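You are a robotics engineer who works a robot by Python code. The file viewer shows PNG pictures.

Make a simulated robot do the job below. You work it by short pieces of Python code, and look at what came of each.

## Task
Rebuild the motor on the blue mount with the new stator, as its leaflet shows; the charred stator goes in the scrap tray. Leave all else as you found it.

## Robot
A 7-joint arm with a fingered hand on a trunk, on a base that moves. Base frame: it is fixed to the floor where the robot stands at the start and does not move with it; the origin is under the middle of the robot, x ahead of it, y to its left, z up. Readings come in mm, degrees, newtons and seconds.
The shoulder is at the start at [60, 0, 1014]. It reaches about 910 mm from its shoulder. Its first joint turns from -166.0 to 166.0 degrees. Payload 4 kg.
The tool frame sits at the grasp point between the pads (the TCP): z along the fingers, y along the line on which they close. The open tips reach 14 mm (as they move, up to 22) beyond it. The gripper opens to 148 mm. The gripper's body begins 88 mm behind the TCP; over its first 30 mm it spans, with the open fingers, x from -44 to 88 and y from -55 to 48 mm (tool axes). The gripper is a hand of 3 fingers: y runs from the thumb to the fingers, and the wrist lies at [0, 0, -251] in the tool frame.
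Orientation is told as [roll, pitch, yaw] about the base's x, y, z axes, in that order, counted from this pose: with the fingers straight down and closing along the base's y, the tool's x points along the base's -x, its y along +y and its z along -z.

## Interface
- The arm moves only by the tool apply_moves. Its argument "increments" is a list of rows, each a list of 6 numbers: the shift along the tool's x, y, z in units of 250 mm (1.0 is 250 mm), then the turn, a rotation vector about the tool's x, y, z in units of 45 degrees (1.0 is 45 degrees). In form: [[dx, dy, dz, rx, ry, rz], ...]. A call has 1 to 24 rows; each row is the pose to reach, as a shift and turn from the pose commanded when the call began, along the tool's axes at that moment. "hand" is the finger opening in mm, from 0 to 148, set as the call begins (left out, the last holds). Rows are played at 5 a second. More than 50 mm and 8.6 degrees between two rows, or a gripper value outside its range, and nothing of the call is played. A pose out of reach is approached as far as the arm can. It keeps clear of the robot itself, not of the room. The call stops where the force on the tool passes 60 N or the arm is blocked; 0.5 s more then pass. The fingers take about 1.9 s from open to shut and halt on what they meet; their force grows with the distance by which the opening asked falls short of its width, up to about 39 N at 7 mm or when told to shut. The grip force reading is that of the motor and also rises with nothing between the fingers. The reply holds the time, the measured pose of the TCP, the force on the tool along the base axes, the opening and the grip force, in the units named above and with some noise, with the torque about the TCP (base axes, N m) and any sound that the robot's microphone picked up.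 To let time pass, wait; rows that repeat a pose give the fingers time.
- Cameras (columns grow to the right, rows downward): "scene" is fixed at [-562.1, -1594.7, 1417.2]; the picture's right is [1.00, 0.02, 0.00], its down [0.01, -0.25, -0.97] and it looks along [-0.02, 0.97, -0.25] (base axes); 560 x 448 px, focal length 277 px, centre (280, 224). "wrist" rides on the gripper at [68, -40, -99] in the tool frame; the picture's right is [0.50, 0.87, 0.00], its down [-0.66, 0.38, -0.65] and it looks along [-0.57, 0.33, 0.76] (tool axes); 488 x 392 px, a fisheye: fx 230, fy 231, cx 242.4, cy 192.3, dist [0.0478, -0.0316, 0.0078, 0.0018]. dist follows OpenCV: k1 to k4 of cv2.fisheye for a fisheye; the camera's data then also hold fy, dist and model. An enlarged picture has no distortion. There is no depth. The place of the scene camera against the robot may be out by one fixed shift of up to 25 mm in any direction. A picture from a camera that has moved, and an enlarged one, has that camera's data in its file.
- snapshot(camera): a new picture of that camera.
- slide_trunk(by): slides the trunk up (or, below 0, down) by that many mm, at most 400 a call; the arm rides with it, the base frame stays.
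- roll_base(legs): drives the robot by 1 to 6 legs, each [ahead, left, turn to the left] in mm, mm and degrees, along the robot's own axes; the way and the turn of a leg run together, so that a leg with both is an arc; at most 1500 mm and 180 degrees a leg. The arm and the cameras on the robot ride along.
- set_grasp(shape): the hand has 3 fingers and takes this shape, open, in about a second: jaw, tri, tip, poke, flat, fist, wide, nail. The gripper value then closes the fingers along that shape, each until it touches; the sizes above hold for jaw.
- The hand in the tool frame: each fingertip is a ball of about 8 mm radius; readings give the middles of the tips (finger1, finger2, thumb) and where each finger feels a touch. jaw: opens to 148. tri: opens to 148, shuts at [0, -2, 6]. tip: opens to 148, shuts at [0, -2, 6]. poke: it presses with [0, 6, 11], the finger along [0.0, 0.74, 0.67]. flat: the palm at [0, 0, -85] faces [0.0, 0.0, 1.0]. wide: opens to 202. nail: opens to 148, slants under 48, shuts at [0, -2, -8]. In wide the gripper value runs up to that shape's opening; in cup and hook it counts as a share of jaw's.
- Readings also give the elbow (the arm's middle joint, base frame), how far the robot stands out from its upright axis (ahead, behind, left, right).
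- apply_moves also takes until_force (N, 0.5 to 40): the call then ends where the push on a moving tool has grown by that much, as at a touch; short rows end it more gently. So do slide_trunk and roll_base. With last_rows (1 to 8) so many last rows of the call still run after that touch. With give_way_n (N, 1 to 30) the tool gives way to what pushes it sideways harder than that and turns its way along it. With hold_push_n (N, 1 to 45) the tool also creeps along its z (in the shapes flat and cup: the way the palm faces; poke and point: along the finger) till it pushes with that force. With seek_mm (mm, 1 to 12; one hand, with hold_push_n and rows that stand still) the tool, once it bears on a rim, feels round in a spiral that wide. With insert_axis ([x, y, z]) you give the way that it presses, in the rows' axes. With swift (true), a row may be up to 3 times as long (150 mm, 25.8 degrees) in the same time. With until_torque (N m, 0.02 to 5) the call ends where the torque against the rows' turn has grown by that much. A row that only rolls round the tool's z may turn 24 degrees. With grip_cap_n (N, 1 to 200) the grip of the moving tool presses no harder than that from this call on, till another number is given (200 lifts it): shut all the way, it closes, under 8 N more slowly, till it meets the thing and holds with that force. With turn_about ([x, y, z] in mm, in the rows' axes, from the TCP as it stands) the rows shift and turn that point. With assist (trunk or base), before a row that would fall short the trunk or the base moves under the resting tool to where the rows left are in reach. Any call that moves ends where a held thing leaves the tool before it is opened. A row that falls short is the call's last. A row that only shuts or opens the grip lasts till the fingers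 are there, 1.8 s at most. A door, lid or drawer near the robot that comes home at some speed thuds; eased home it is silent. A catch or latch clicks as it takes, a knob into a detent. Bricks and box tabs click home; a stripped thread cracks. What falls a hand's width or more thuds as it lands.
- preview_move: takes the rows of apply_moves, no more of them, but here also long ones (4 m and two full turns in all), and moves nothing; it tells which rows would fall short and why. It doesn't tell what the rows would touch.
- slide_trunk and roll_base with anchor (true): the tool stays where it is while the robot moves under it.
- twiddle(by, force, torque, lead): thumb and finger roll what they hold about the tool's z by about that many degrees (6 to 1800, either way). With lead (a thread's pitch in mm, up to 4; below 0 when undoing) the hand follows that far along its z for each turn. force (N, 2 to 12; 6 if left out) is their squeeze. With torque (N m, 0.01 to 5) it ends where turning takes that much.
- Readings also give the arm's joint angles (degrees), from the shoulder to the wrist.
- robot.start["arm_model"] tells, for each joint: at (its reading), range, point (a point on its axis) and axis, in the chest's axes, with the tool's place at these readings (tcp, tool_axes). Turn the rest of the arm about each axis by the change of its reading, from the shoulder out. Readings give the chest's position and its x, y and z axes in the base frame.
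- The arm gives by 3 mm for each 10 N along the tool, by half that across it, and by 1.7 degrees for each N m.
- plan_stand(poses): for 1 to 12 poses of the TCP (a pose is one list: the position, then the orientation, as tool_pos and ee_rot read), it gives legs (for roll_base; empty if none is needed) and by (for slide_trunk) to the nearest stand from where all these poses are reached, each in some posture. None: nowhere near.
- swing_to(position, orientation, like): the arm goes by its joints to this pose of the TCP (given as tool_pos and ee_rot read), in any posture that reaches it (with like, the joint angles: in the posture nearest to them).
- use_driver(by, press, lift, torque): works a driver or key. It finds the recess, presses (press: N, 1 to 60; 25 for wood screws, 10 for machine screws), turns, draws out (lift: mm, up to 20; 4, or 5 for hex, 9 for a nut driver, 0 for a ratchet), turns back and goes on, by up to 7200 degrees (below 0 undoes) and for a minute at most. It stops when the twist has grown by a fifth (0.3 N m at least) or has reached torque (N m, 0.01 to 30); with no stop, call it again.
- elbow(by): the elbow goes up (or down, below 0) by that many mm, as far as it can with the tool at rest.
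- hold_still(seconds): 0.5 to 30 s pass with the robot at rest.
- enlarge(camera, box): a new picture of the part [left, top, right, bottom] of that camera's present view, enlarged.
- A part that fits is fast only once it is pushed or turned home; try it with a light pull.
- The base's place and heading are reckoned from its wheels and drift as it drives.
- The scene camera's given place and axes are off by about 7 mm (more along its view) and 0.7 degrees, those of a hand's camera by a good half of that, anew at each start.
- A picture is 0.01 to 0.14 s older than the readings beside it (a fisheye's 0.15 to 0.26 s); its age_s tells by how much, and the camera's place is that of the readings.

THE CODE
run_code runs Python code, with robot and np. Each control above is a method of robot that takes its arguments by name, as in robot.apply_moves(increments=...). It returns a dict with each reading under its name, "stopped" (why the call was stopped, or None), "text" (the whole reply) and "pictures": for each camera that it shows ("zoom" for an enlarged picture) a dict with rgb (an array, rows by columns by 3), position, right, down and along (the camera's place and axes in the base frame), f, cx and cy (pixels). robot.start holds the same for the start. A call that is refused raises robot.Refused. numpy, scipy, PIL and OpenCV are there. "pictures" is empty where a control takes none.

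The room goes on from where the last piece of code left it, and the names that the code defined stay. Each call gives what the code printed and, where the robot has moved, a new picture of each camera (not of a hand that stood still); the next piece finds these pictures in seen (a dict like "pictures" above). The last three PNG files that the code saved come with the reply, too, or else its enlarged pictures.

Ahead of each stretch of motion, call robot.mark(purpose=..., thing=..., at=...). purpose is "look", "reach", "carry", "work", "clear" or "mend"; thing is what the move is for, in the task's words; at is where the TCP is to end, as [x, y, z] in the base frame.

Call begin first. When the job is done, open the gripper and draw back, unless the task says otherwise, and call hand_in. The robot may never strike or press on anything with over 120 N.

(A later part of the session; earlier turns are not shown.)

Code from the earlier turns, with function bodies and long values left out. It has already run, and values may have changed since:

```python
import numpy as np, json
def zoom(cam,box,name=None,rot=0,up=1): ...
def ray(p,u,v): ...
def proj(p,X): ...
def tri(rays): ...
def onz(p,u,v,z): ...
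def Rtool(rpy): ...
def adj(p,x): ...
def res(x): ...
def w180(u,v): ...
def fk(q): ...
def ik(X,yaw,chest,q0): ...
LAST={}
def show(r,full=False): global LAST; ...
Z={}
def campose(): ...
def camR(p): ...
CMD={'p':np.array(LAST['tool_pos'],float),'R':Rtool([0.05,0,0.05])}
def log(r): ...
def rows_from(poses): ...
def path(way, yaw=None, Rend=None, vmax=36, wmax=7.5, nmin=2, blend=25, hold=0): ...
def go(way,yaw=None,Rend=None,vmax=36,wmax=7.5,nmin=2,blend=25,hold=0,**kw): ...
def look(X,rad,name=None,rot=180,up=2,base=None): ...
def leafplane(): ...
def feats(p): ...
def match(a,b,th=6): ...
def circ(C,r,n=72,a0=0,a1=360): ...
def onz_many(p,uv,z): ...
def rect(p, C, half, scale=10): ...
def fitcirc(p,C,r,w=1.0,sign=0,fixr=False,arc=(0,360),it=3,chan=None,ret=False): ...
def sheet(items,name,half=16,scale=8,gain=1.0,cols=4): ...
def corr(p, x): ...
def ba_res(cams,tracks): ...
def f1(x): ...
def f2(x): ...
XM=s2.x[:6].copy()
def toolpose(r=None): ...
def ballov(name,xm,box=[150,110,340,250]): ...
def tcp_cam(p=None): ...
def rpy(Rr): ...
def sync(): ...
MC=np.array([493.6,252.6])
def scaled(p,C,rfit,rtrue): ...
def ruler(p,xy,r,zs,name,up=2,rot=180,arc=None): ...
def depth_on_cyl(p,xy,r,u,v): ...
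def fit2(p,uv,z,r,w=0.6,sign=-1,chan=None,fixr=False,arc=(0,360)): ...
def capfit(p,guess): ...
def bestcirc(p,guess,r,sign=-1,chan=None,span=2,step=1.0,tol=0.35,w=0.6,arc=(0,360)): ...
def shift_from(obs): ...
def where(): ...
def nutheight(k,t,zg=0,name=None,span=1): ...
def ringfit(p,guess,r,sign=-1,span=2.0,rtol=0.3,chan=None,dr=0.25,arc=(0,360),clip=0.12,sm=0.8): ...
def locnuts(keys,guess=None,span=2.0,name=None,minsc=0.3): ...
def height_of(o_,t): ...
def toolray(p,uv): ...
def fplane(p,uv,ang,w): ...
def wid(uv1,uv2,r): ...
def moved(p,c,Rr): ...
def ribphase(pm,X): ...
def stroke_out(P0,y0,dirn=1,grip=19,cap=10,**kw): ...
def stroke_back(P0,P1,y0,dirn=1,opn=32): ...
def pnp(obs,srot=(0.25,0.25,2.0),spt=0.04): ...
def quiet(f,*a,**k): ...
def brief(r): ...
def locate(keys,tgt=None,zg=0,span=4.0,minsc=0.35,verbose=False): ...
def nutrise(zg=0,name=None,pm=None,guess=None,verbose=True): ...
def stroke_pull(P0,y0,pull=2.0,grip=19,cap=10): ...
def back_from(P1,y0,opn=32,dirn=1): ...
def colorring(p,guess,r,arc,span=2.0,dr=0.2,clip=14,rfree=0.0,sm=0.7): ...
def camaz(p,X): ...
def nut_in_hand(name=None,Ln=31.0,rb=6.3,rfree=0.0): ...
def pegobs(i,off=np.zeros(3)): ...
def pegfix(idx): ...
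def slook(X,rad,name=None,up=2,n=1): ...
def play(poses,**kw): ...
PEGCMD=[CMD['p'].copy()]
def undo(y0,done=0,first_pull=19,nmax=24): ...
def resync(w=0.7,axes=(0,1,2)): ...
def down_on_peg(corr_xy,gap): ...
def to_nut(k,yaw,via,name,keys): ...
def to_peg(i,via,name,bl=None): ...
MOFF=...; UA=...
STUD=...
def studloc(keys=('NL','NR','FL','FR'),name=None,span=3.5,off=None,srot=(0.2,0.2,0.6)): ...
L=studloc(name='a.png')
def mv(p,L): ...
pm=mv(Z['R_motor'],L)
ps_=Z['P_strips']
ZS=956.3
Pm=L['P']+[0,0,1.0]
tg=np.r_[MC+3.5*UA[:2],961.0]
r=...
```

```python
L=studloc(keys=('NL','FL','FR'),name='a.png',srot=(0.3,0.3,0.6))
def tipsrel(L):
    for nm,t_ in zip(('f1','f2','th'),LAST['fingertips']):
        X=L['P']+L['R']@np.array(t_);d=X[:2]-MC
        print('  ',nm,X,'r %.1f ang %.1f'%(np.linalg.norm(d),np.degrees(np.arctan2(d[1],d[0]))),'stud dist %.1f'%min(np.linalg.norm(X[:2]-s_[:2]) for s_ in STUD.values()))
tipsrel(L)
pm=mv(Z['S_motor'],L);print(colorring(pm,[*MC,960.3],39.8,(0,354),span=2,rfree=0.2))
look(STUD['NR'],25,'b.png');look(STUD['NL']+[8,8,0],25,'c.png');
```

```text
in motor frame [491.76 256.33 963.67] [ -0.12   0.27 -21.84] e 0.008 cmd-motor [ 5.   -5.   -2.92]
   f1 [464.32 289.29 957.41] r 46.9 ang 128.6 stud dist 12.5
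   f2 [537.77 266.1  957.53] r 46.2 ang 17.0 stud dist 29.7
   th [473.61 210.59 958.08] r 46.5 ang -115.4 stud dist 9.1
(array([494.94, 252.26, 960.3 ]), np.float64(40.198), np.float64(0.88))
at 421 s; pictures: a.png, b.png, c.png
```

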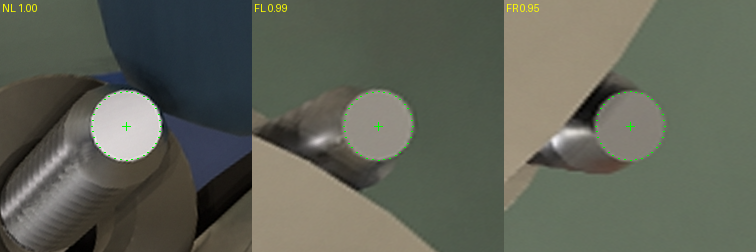

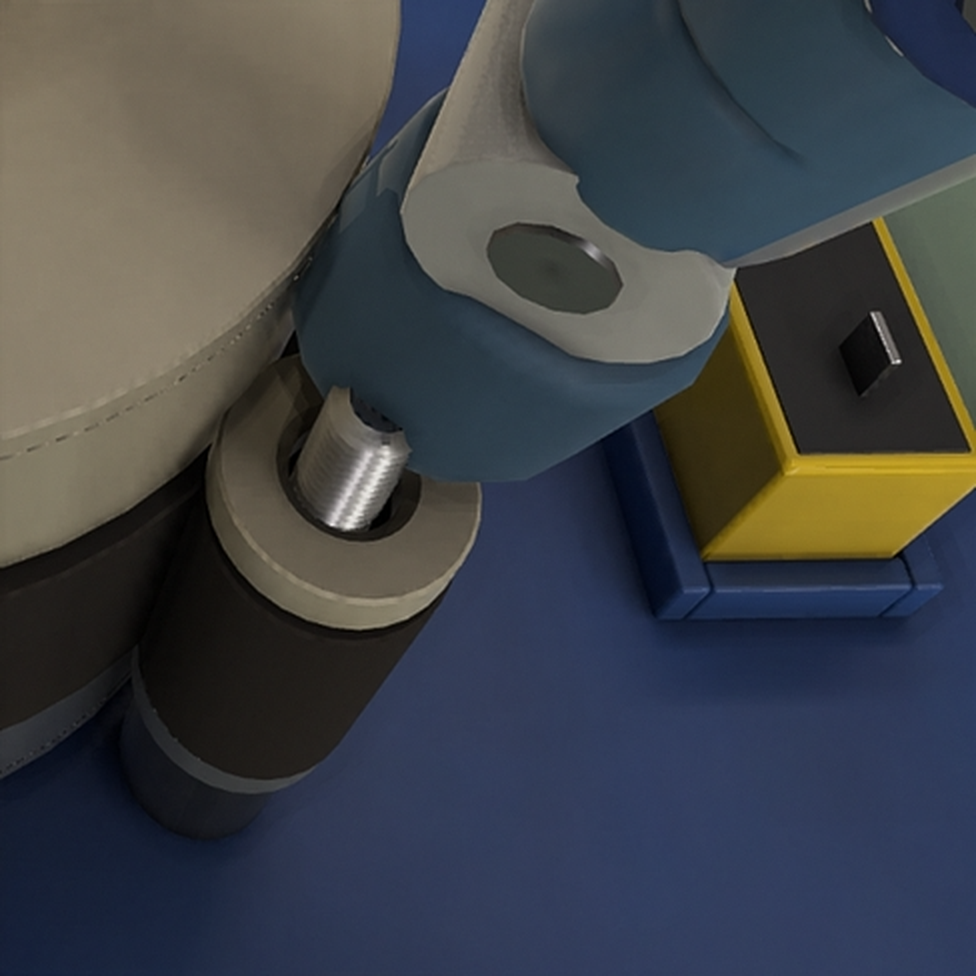

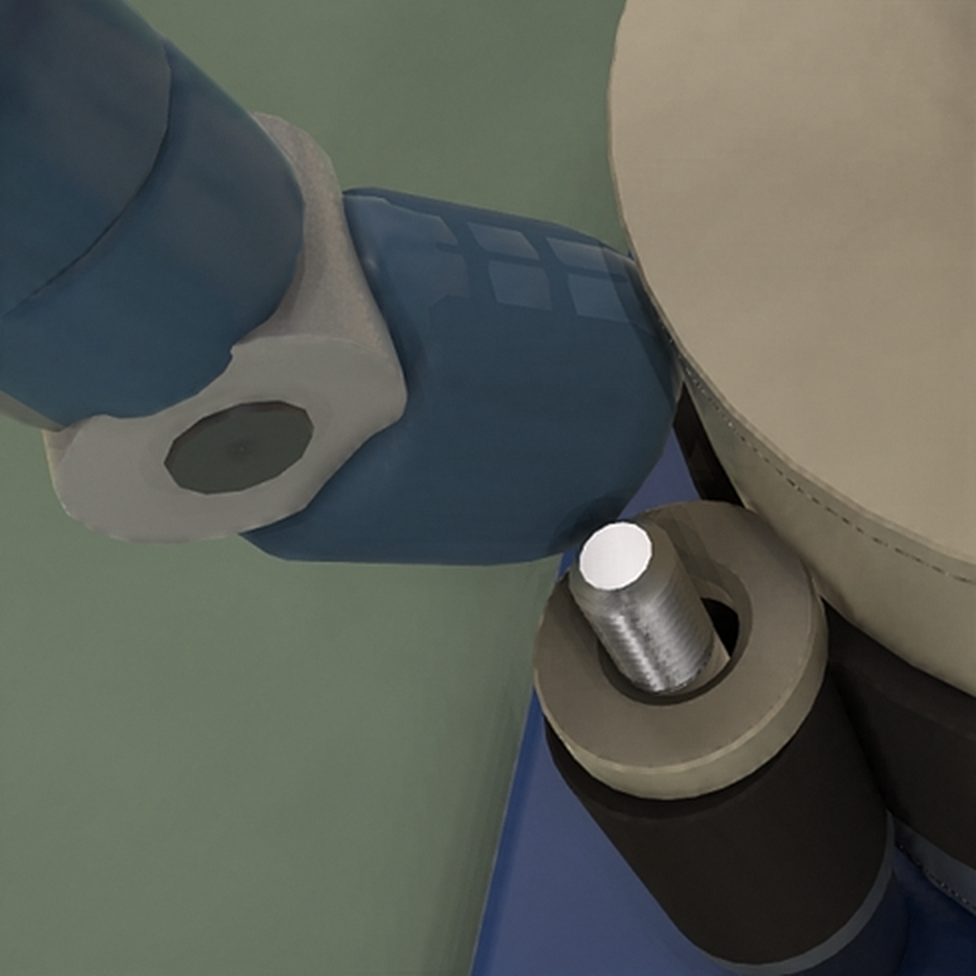

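```python
r=show(robot.hold_still(seconds=0.5),True);log(r);where()
L=studloc(keys=('NL','FL','FR'),srot=(0.3,0.3,0.6));tipsrel(L)
```

```text
clock: 421.8
tool_pos: [494.7, 253.3, 962.8]
ee_rot: [0.0, 0.3, -21.6]
contact_force: [-8.5, 2.9, 4.2]
mean force: [-8.87, 2.83, 5.09]
moment: [-0.01, 0.08, -0.21]
finger_gap: 77.4
gripper_force: 10.3
shape: tip
fingertips: [[37.7, 20.4, 6.4], [-38.1, 25.4, 5.7], [-0.2, -49.2, 5.7]]
joint angles: [-6.3, 19.8, 14.6, 109.8, -6.0, 51.4, -44.4]
elbow: [244.8, 142.5, 1388.2]
trunk travel left (down, up): [-518.0, 72.0]
robot x, y, heading: [36.1, 116.8, 0.4]
stands out: [533.0, 328.0, 337.0, 301.0]
chest position: [38.1, 119.7, 1082.5]
chest axes: [[1.0, 0.0027, 0.001], [-0.0027, 1.0, -0.0003], [-0.001, 0.0003, 1.0]]
   tcp(cam) [493.67 254.69 962.83] [  0.06   0.27 -21.57] cmd [496.76 251.33 960.75] [  0.    0.  -21.3] tips [[37.7, 20.4, 6.4], [-38.1, 25.4, 5.7], [-0.2, -49.2, 5.7]]
   in motor frame [492.84 255.64 963.05] [ -0.05   0.23 -21.88] e 0.009 cmd-motor [ 3.91 -4.31 -2.3 ]
   f1 [465.43 288.63 956.78] r 45.7 ang 128.0 stud dist 13.0
   f2 [537.64 265.02 957.17] r 45.8 ang 15.8 stud dist 30.6
   th [474.67 209.92 957.39] r 46.7 ang -113.9 stud dist 10.3
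at 422 s; pictures: scene, wrist, 1211_zoom.png, 1213_zoom.png, 1215_zoom.png
```

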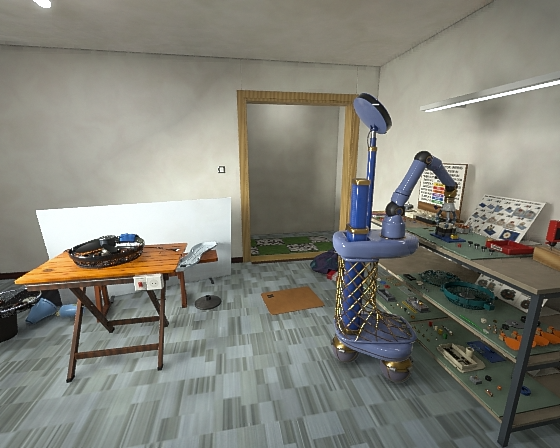

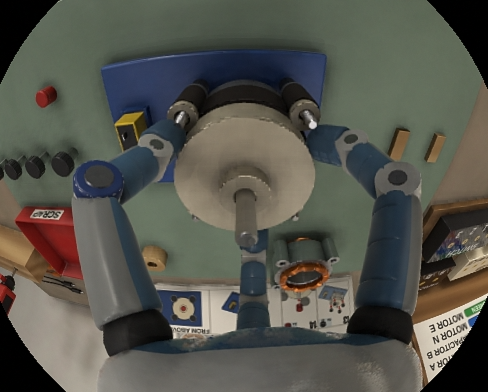

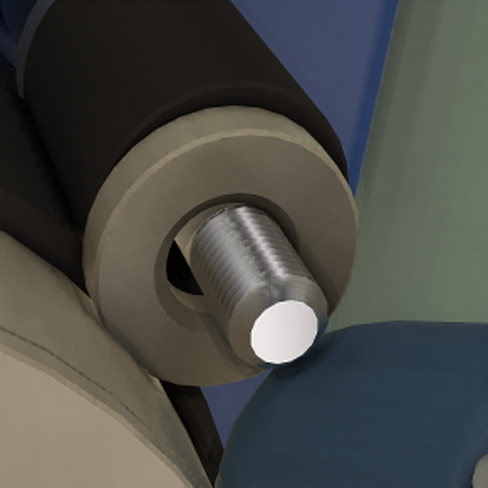

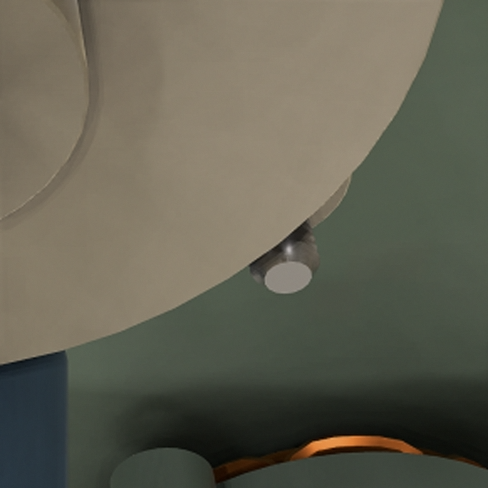

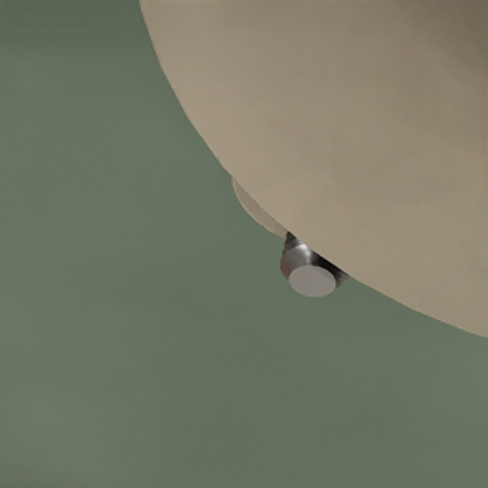

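```python
robot.mark(purpose='carry',thing='front shield',at=[482,449,895])
P0=CMD['p']+[-4.3,2.2,0]
r=play([(CMD['p']+[-2.5,1.3,1],CMD['R']),(P0+[0,0,2.5],CMD['R']),(P0+[0,0,5],CMD['R']),(P0+[0,0,7],CMD['R']),(P0+[0,0,7],CMD['R'])]);where()
L=studloc(keys=('NL','FL','FR'),srot=(0.3,0.3,0.6));tipsrel(L)
look([*MC,950],72,'a.png');sp=slook([*MC,965],75,'b.png')
```

```text
clock: 423.0 | tool_pos: [491.6, 254.1, 966.4] | ee_rot: [0.4, 0.1, -21.2] | contact_force: [1.1, -0.5, -0.7] | moment: [-0.02, -0.02, 0.07] | finger_gap: 77.3 | gripper_force: 10.2 | touch: [-, -, [6.1, -48.6, 9.7]]
   tcp(cam) [492.18 254.87 968.  ] [  0.25   0.15 -21.15] cmd [492.46 253.53 967.75] [  0.    0.  -21.3] tips [[37.7, 20.4, 6.4], [-39.2, 26.4, 5.4], [-0.2, -49.2, 5.7]]
   in motor frame [492.19 255.95 966.31] [  0.02  -0.13 -21.52] e 0.039 cmd-motor [ 0.26 -2.42  1.44]
   f1 [464.62 288.75 959.84] r 46.3 ang 128.7 stud dist 12.4
   f2 [538.36 266.13 961.01] r 46.8 ang 16.8 stud dist 30.0
   th [474.35 210.1  960.59] r 46.7 ang -114.4 stud dist 10.0
at 423 s; pictures: scene, wrist, a.png, b.png
```

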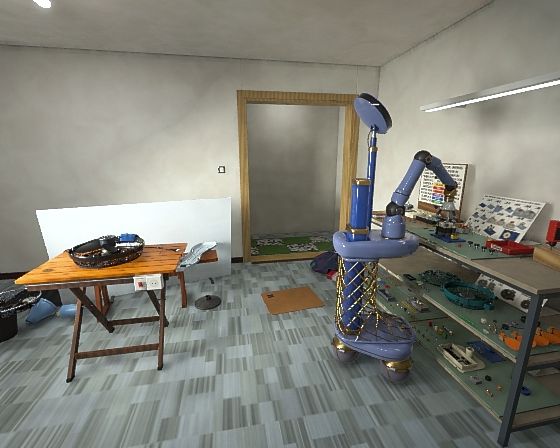

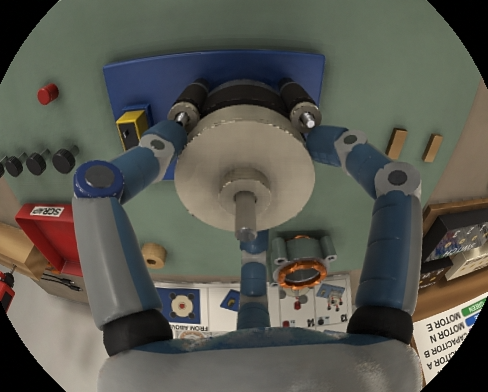

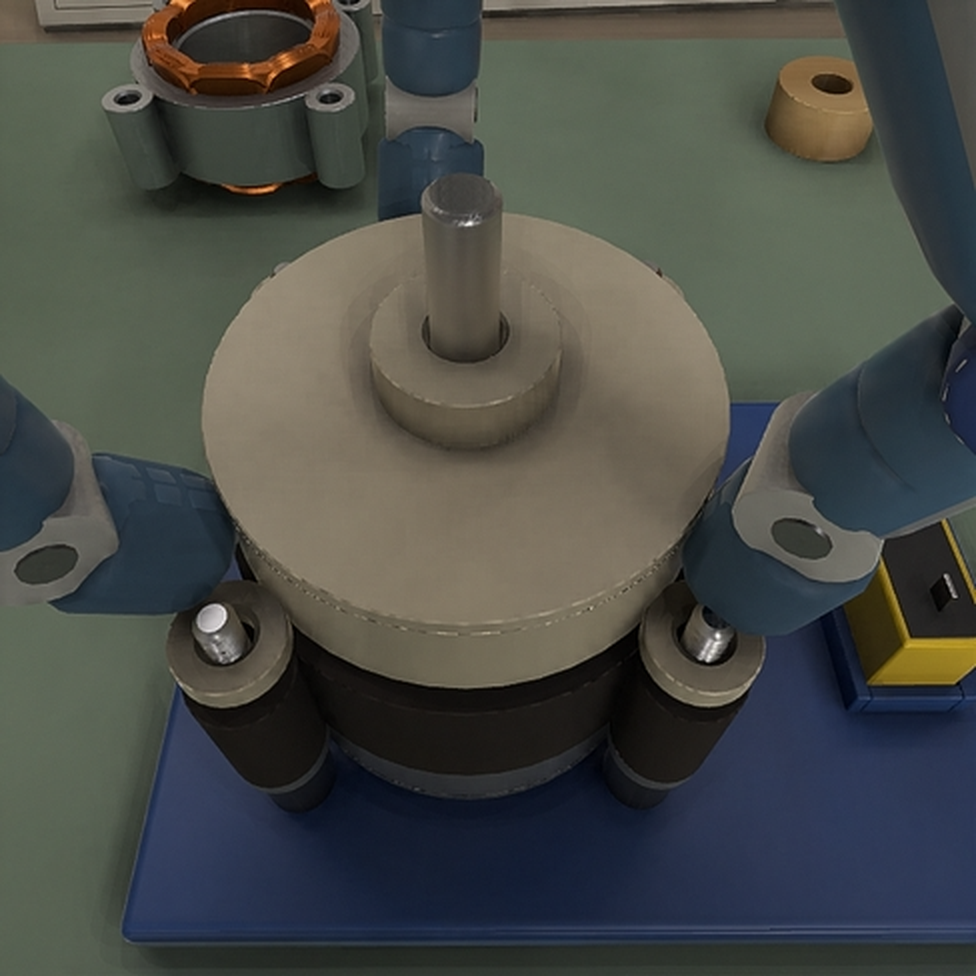

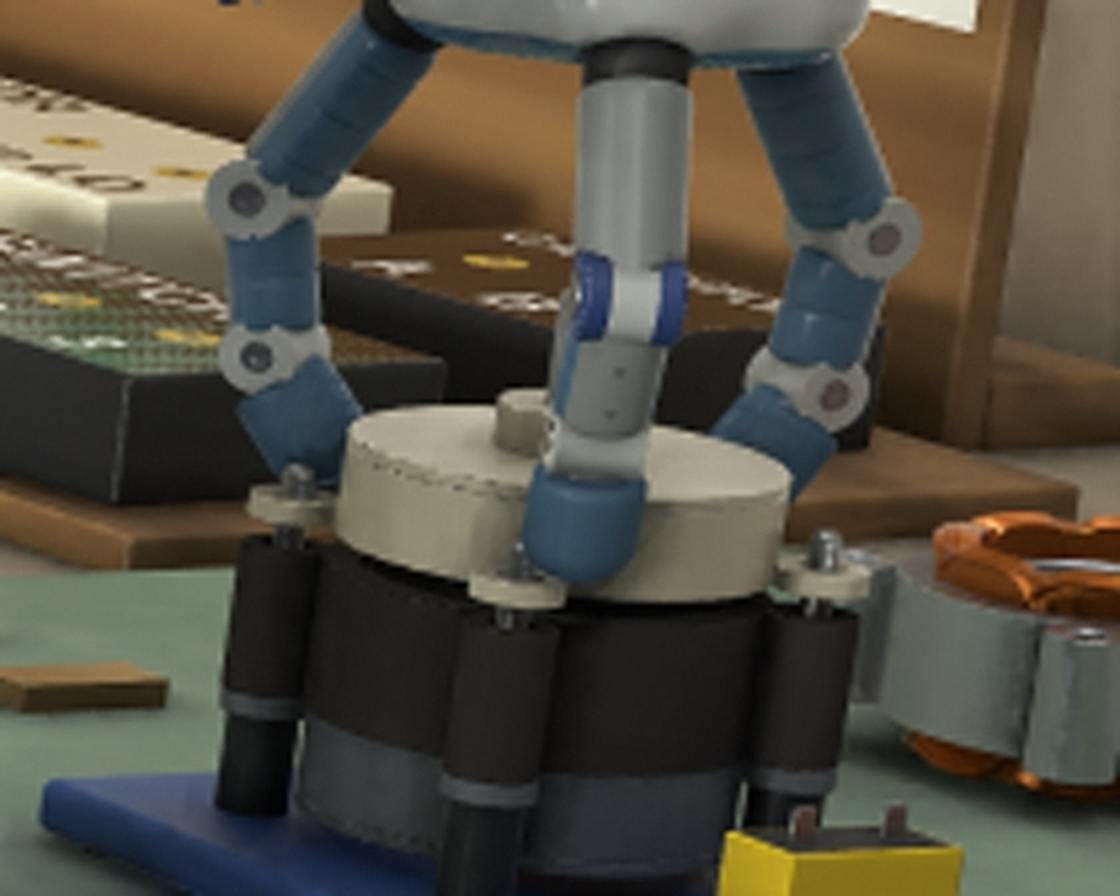

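```python
P0=CMD['p'].copy()
r=play([(P0+[0,0,z],CMD['R']) for z in (4,10,18,28,40,52,62,69,72)],until_force=7);where()
Z['T_motor']=corr(look([*MC,975],85,'a.png'),XM);sp=slook([*MC,975],85,'b.png')
```

```text
clock: 426.6 | tool_pos: [492.8, 255.0, 1040.5] | ee_rot: [0.3, 0.2, -21.2] | contact_force: [0.1, -0.1, -1.3] | moment: [-0.04, -0.02, -0.01] | finger_gap: 71.7 | gripper_force: 0.9 | touch: [[29.7, 17.4, 5.1], [-33.6, 21.6, 6.2], [0.1, -42.8, 5.3]]
   tcp(cam) [ 493.48  255.18 1041.42] [  0.21   0.19 -21.12] cmd [ 492.46  253.53 1039.75] [  0.    0.  -21.3] tips [[34.1, 18.8, 6.1], [-37.7, 22.9, 5.2], [-0.3, -47.0, 5.2]]
at 427 s; pictures: scene, wrist, a.png, b.png
```

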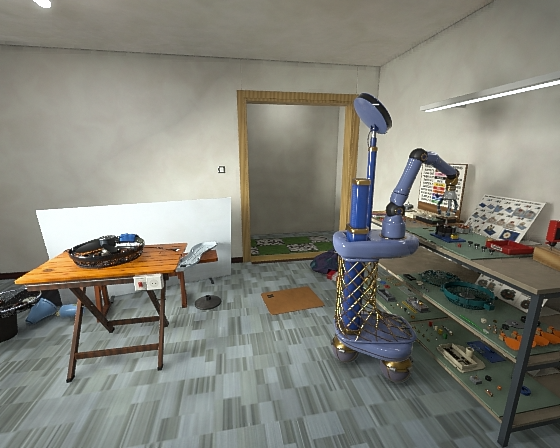

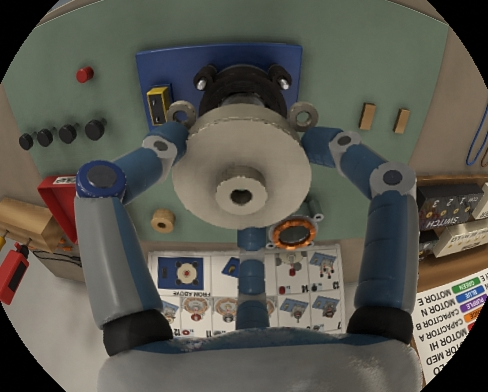

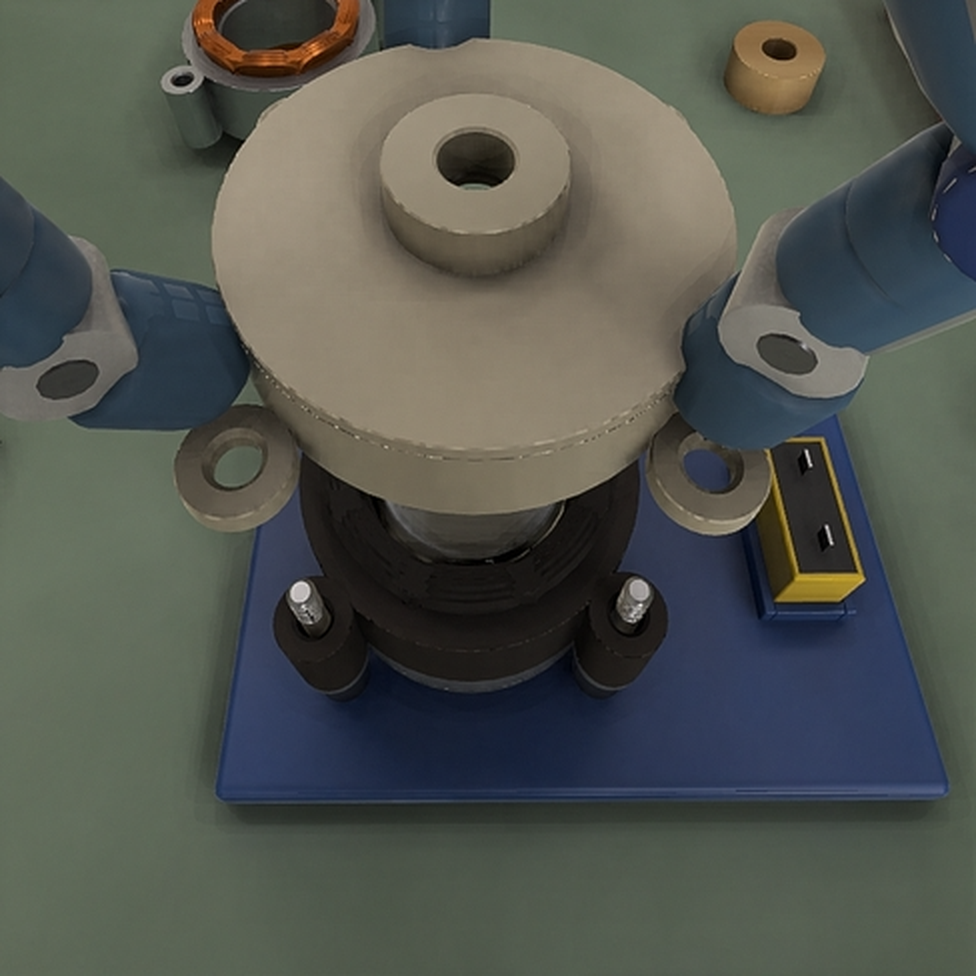

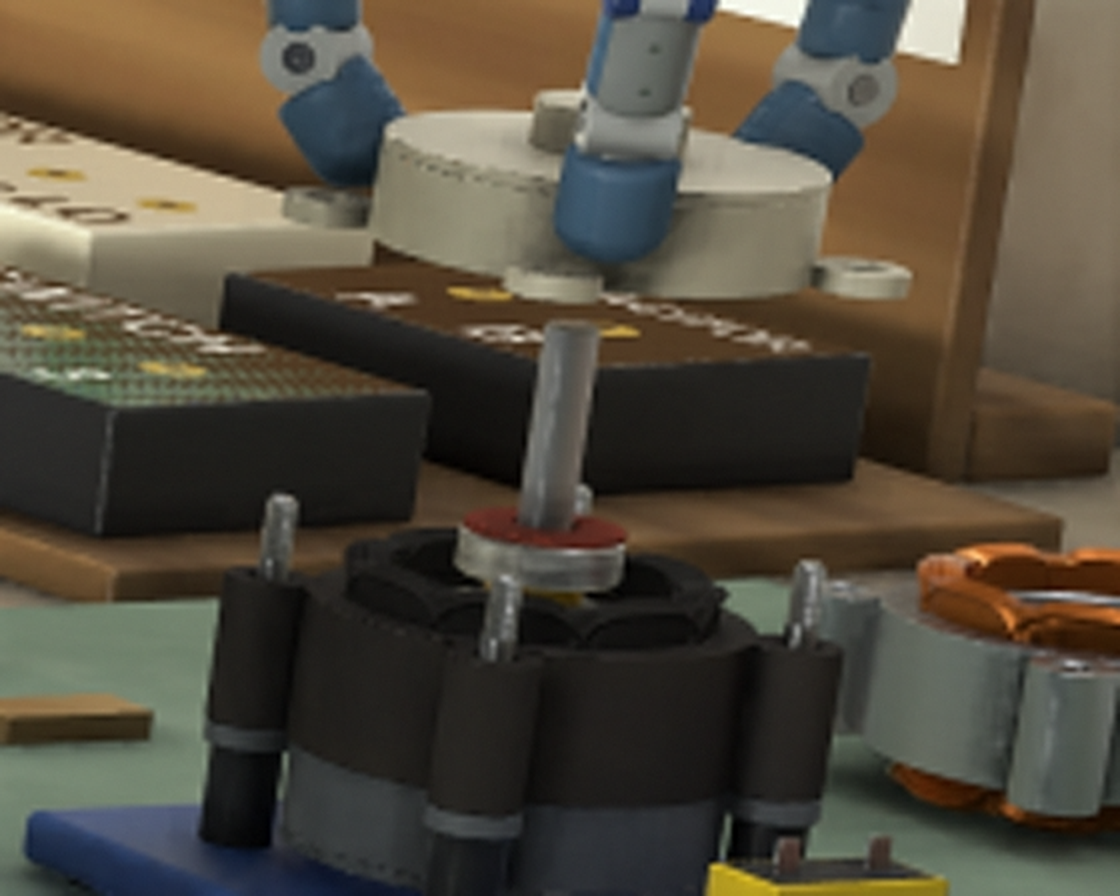

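```python
P,R=tcp_cam();pm=Z['T_motor']
def shield_in_hand(pm,P,R,name=None):
    g=P+[1.5,-3,-1.5];b=colorring(pm,g,39.8,(0,354),span=4,rfree=0.5);X=scaled(pm,b[0],b[1],39.8)
    h=colorring(pm,X+[0,0,10],13.85,(0,354),span=2.5,rfree=0.2);Xh=scaled(pm,h[0],h[1],13.85)
    print('   top',R.T@(X-P),b[1:],'hub',R.T@(Xh-P),h)
    if name: sheet([('top',pm,X,39.8),('hub',pm,h[0],h[1]),('lugs',pm,X-[0,0,17.5],[39.8,48.1])],name,half=60,scale=4,cols=3)
    return X
X=shield_in_hand(pm,P,R,'a.png');print(X)
ballov('b.png',XM,[140,95,350,250])
```

```text
top [-3.56 -3.76  3.49] (np.float64(39.011), np.float64(0.76)) hub [-5.24 -3.42 -5.72] (array([ 496.44,  249.96, 1047.9 ]), np.float64(13.731), np.float64(0.93))
[ 495.44  250.4  1037.9 ]
at 427 s; pictures: a.png, b.png
```

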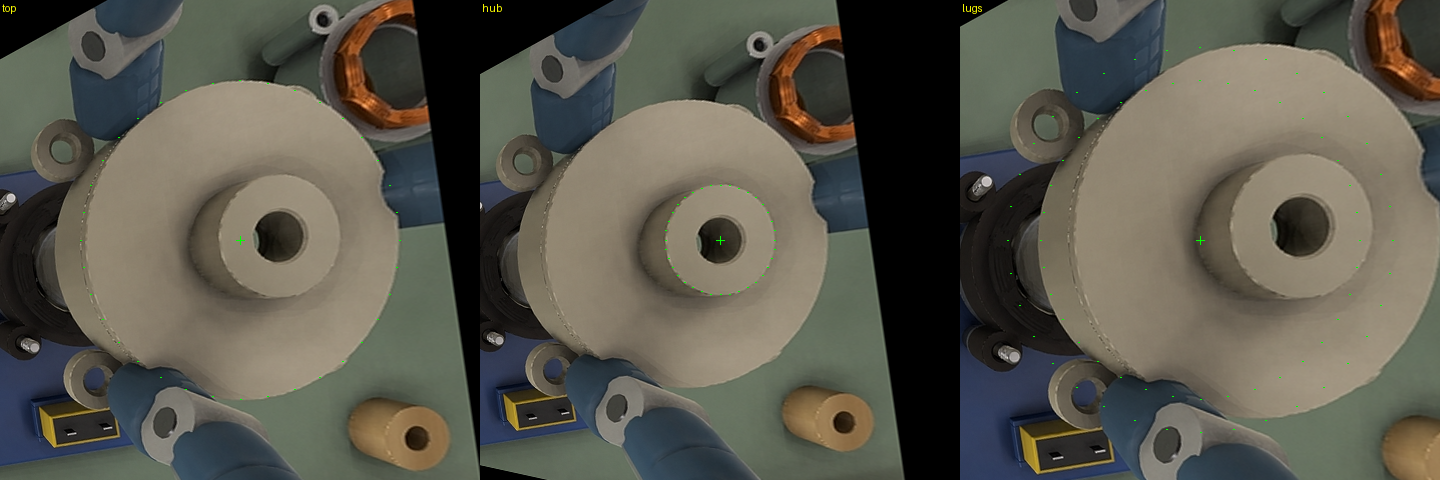

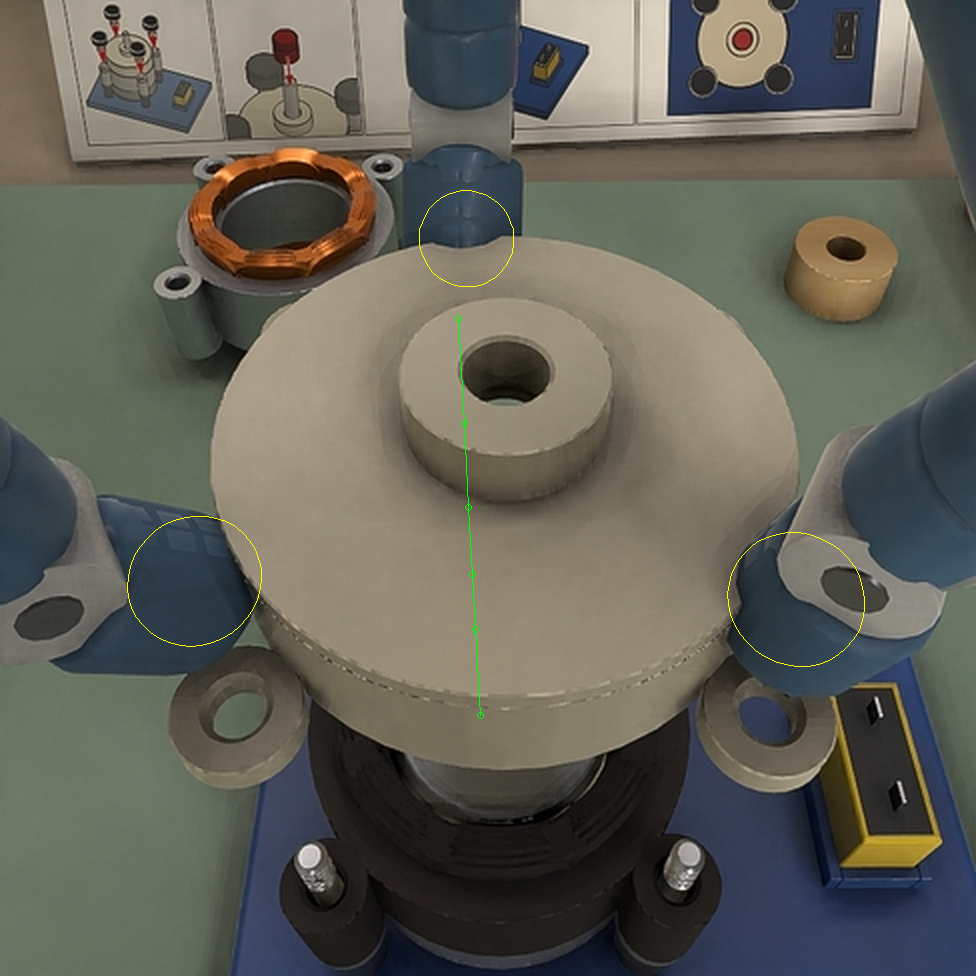

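```python
ps_=corr(look([483,450,872],55,'b.png'),XM)
SH=np.array([483.8,449.8,0])+[-1.2,-1.2,0]
ruler(ps_,SH[:2],39.8,[872],'b.png')
dc=CMD['p']-tcp_cam()[0]
T=SH-CMD['R']@np.array([-3.5,-3.6,0])+dc*[0.6,0.6,0];print(T)
r=go([[*((CMD['p']+T)[:2]/2),1040],[*T[:2],1000],[*T[:2],908]],blend=[60,50],vmax=30);where()
P0=CMD['p'].copy()
if r['finger_gap']>65:
    r=play([(P0-[0,0,z],CMD['R']) for z in (4,7,9.5,12,14,16,18)],until_force=3);where()
look([*SH[:2],885],72,'a.png');sp=slook([*SH[:2],890],75,'c.png')
```

```text
[480.03 452.24   0.  ]
clock: 429.3 | tool_pos: [480.7, 452.9, 908.0] | ee_rot: [0.3, 0.2, -21.2] | contact_force: [1.0, -0.1, -1.0] | moment: [0.01, -0.02, -0.02] | finger_gap: 71.7 | gripper_force: 0.9 | touch: [[28.9, 17.4, 5.7], [-34.8, 21.1, 5.6], [0.4, -43.1, 6.1]]
   tcp(cam) [480.73 453.97 908.22] [  0.08   0.12 -21.16] cmd [480.03 452.24 908.  ] [  0.    0.  -21.3] tips [[33.3, 20.0, 6.3], [-37.7, 22.9, 5.2], [-0.3, -47.0, 5.2]]
clock: 431.1 | tool_pos: [479.8, 454.1, 897.4] | ee_rot: [0.3, 0.2, -21.2] | contact_force: [-0.4, 0.3, -0.7] | moment: [0.03, 0.01, 0.0] | finger_gap: 72.0 | gripper_force: 1.6 | touch: [[29.4, 16.8, 5.8], [-34.1, 21.3, 6.4], [0.1, -43.4, 6.4]] | stopped in row 6: the force on the tool changed by as much as was asked; the commanded pose now lies on the row's line, as far along as the tool got
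   tcp(cam) [479.76 453.67 897.48] [  0.14   0.19 -21.19] cmd [480.03 452.24 897.38] [  0.    0.  -21.3] tips [[35.1, 19.3, 6.1], [-37.7, 22.9, 5.2], [-0.3, -47.0, 5.2]]
at 431 s; pictures: scene, wrist, b.png, a.png, c.png
```

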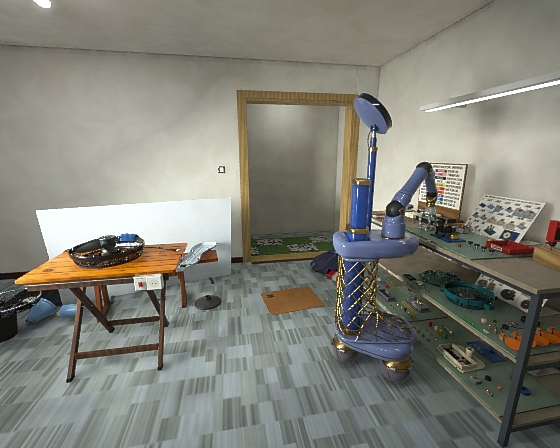

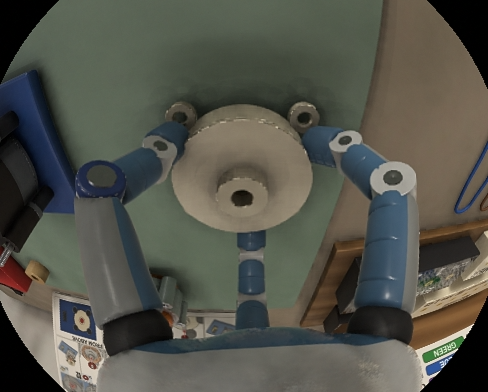

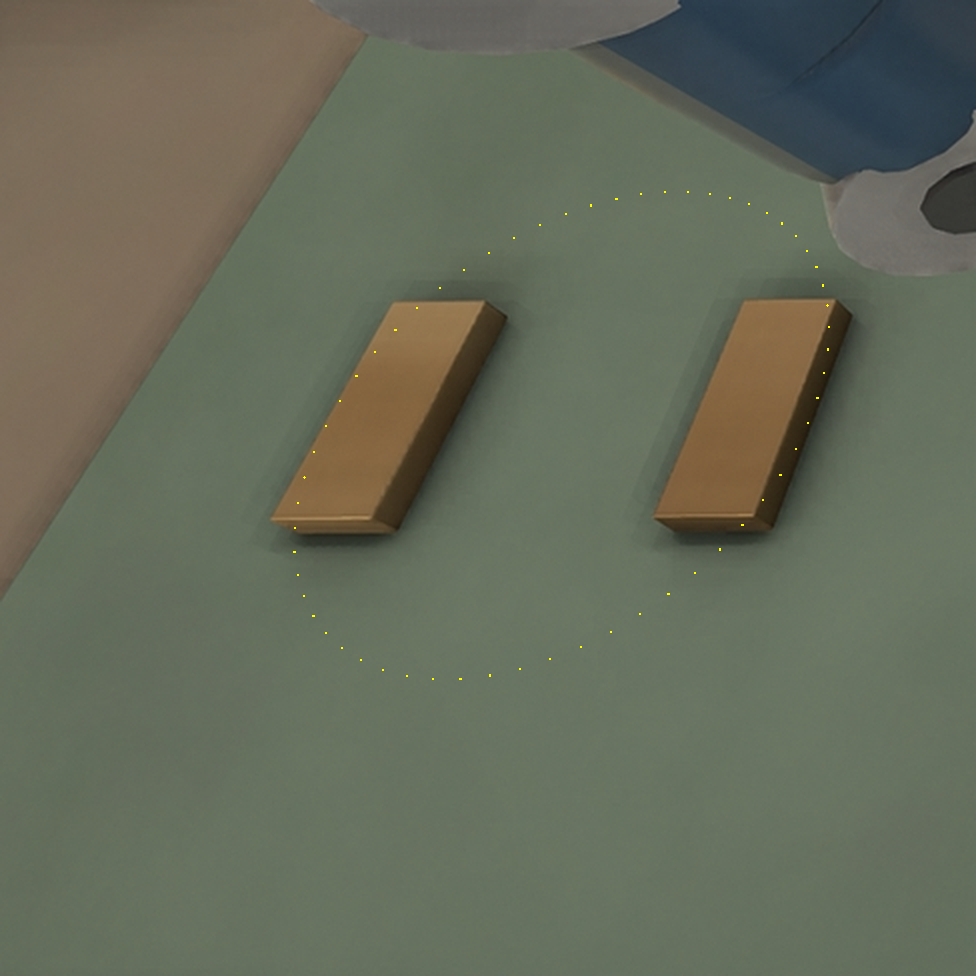

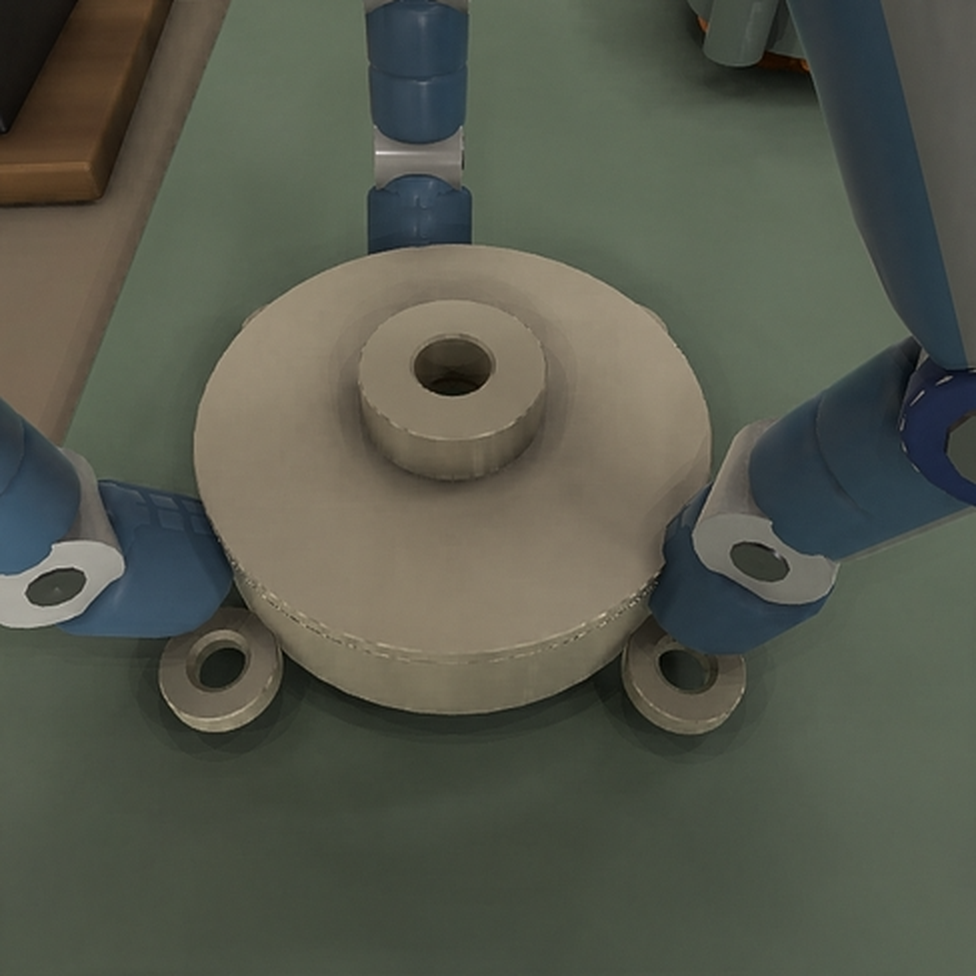

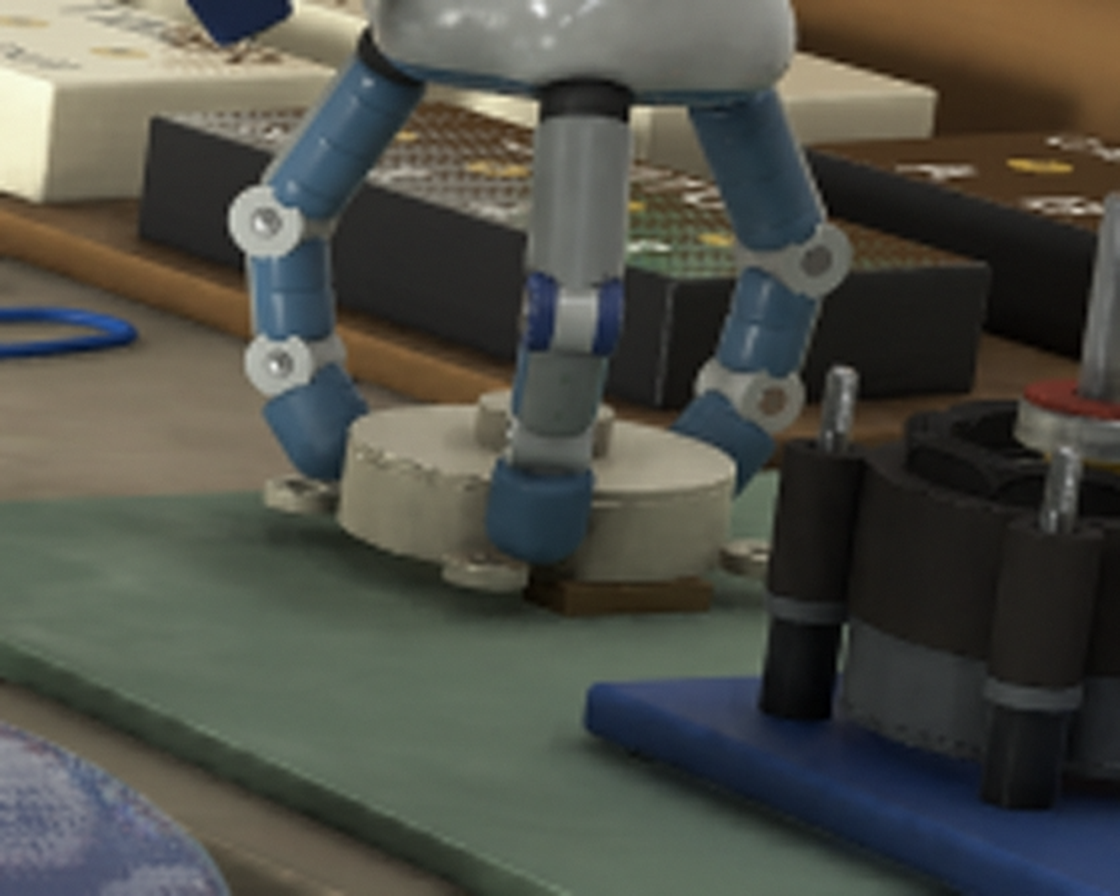

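```python
SHCMD=CMD['p'].copy()
robot.mark(purpose='clear',thing='front shield',at=[480,452,940])
r=play([(CMD['p'],CMD['R'])],hand=98)
r=go([*CMD['p'][:2],935],vmax=20)
Z['U_shield']=corr(look([*SH[:2],885],70,'c.png'),XM)
MOFF=np.array([-1.0,-1.5,0]);T=MC+MOFF[:2]
robot.mark(purpose='reach',thing='rotor',at=[float(T[0]),float(T[1]),992])
r=go([[*CMD['p'][:2]+[2,-10],1000],[490,330,1045],[*T,1045],[*T,1025]],yaw=-60,blend=[45,40,14],hold=1,hand=26);where()
L=studloc(name='b.png')
Z['V_motor']=mv(corr(look([*MC,955],68,'a.png'),XM),L)
```

```text
clock: 432.6 | tool_pos: [479.8, 454.1, 897.9] | ee_rot: [0.3, 0.2, -21.2] | contact_force: [-0.1, 0.2, -0.2] | mean force: [0.08, 0.32, -0.33] | moment: [0.01, 0.0, -0.02] | finger_gap: 97.9 | gripper_force: 0.0
clock: 433.8 | tool_pos: [479.4, 454.0, 934.2] | ee_rot: [0.3, 0.2, -21.2] | contact_force: [1.1, -0.6, 0.7] | moment: [0.04, -0.02, 0.01] | finger_gap: 98.2 | gripper_force: 0.1
clock: 436.1 | tool_pos: [493.2, 252.2, 1024.8] | ee_rot: [-0.2, 0.2, -59.7] | contact_force: [-0.4, 0.1, 0.1] | moment: [0.02, -0.01, 0.01] | finger_gap: 25.7 | gripper_force: 0.1
   tcp(cam) [ 493.23  252.56 1023.04] [ -0.17   0.21 -59.75] cmd [ 492.6  251.1 1025. ] [  0.   0. -60.] tips [[17.9, 10.1, 6.2], [-17.9, 10.1, 5.8], [0.0, -21.4, 5.8]]
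   in motor frame [ 494.39  252.5  1024.05] [ -0.74   0.84 -60.04] e 0.728 cmd-motor [-1.79 -1.4   0.95]
at 436 s; pictures: scene, wrist, c.png, b.png, a.png
```

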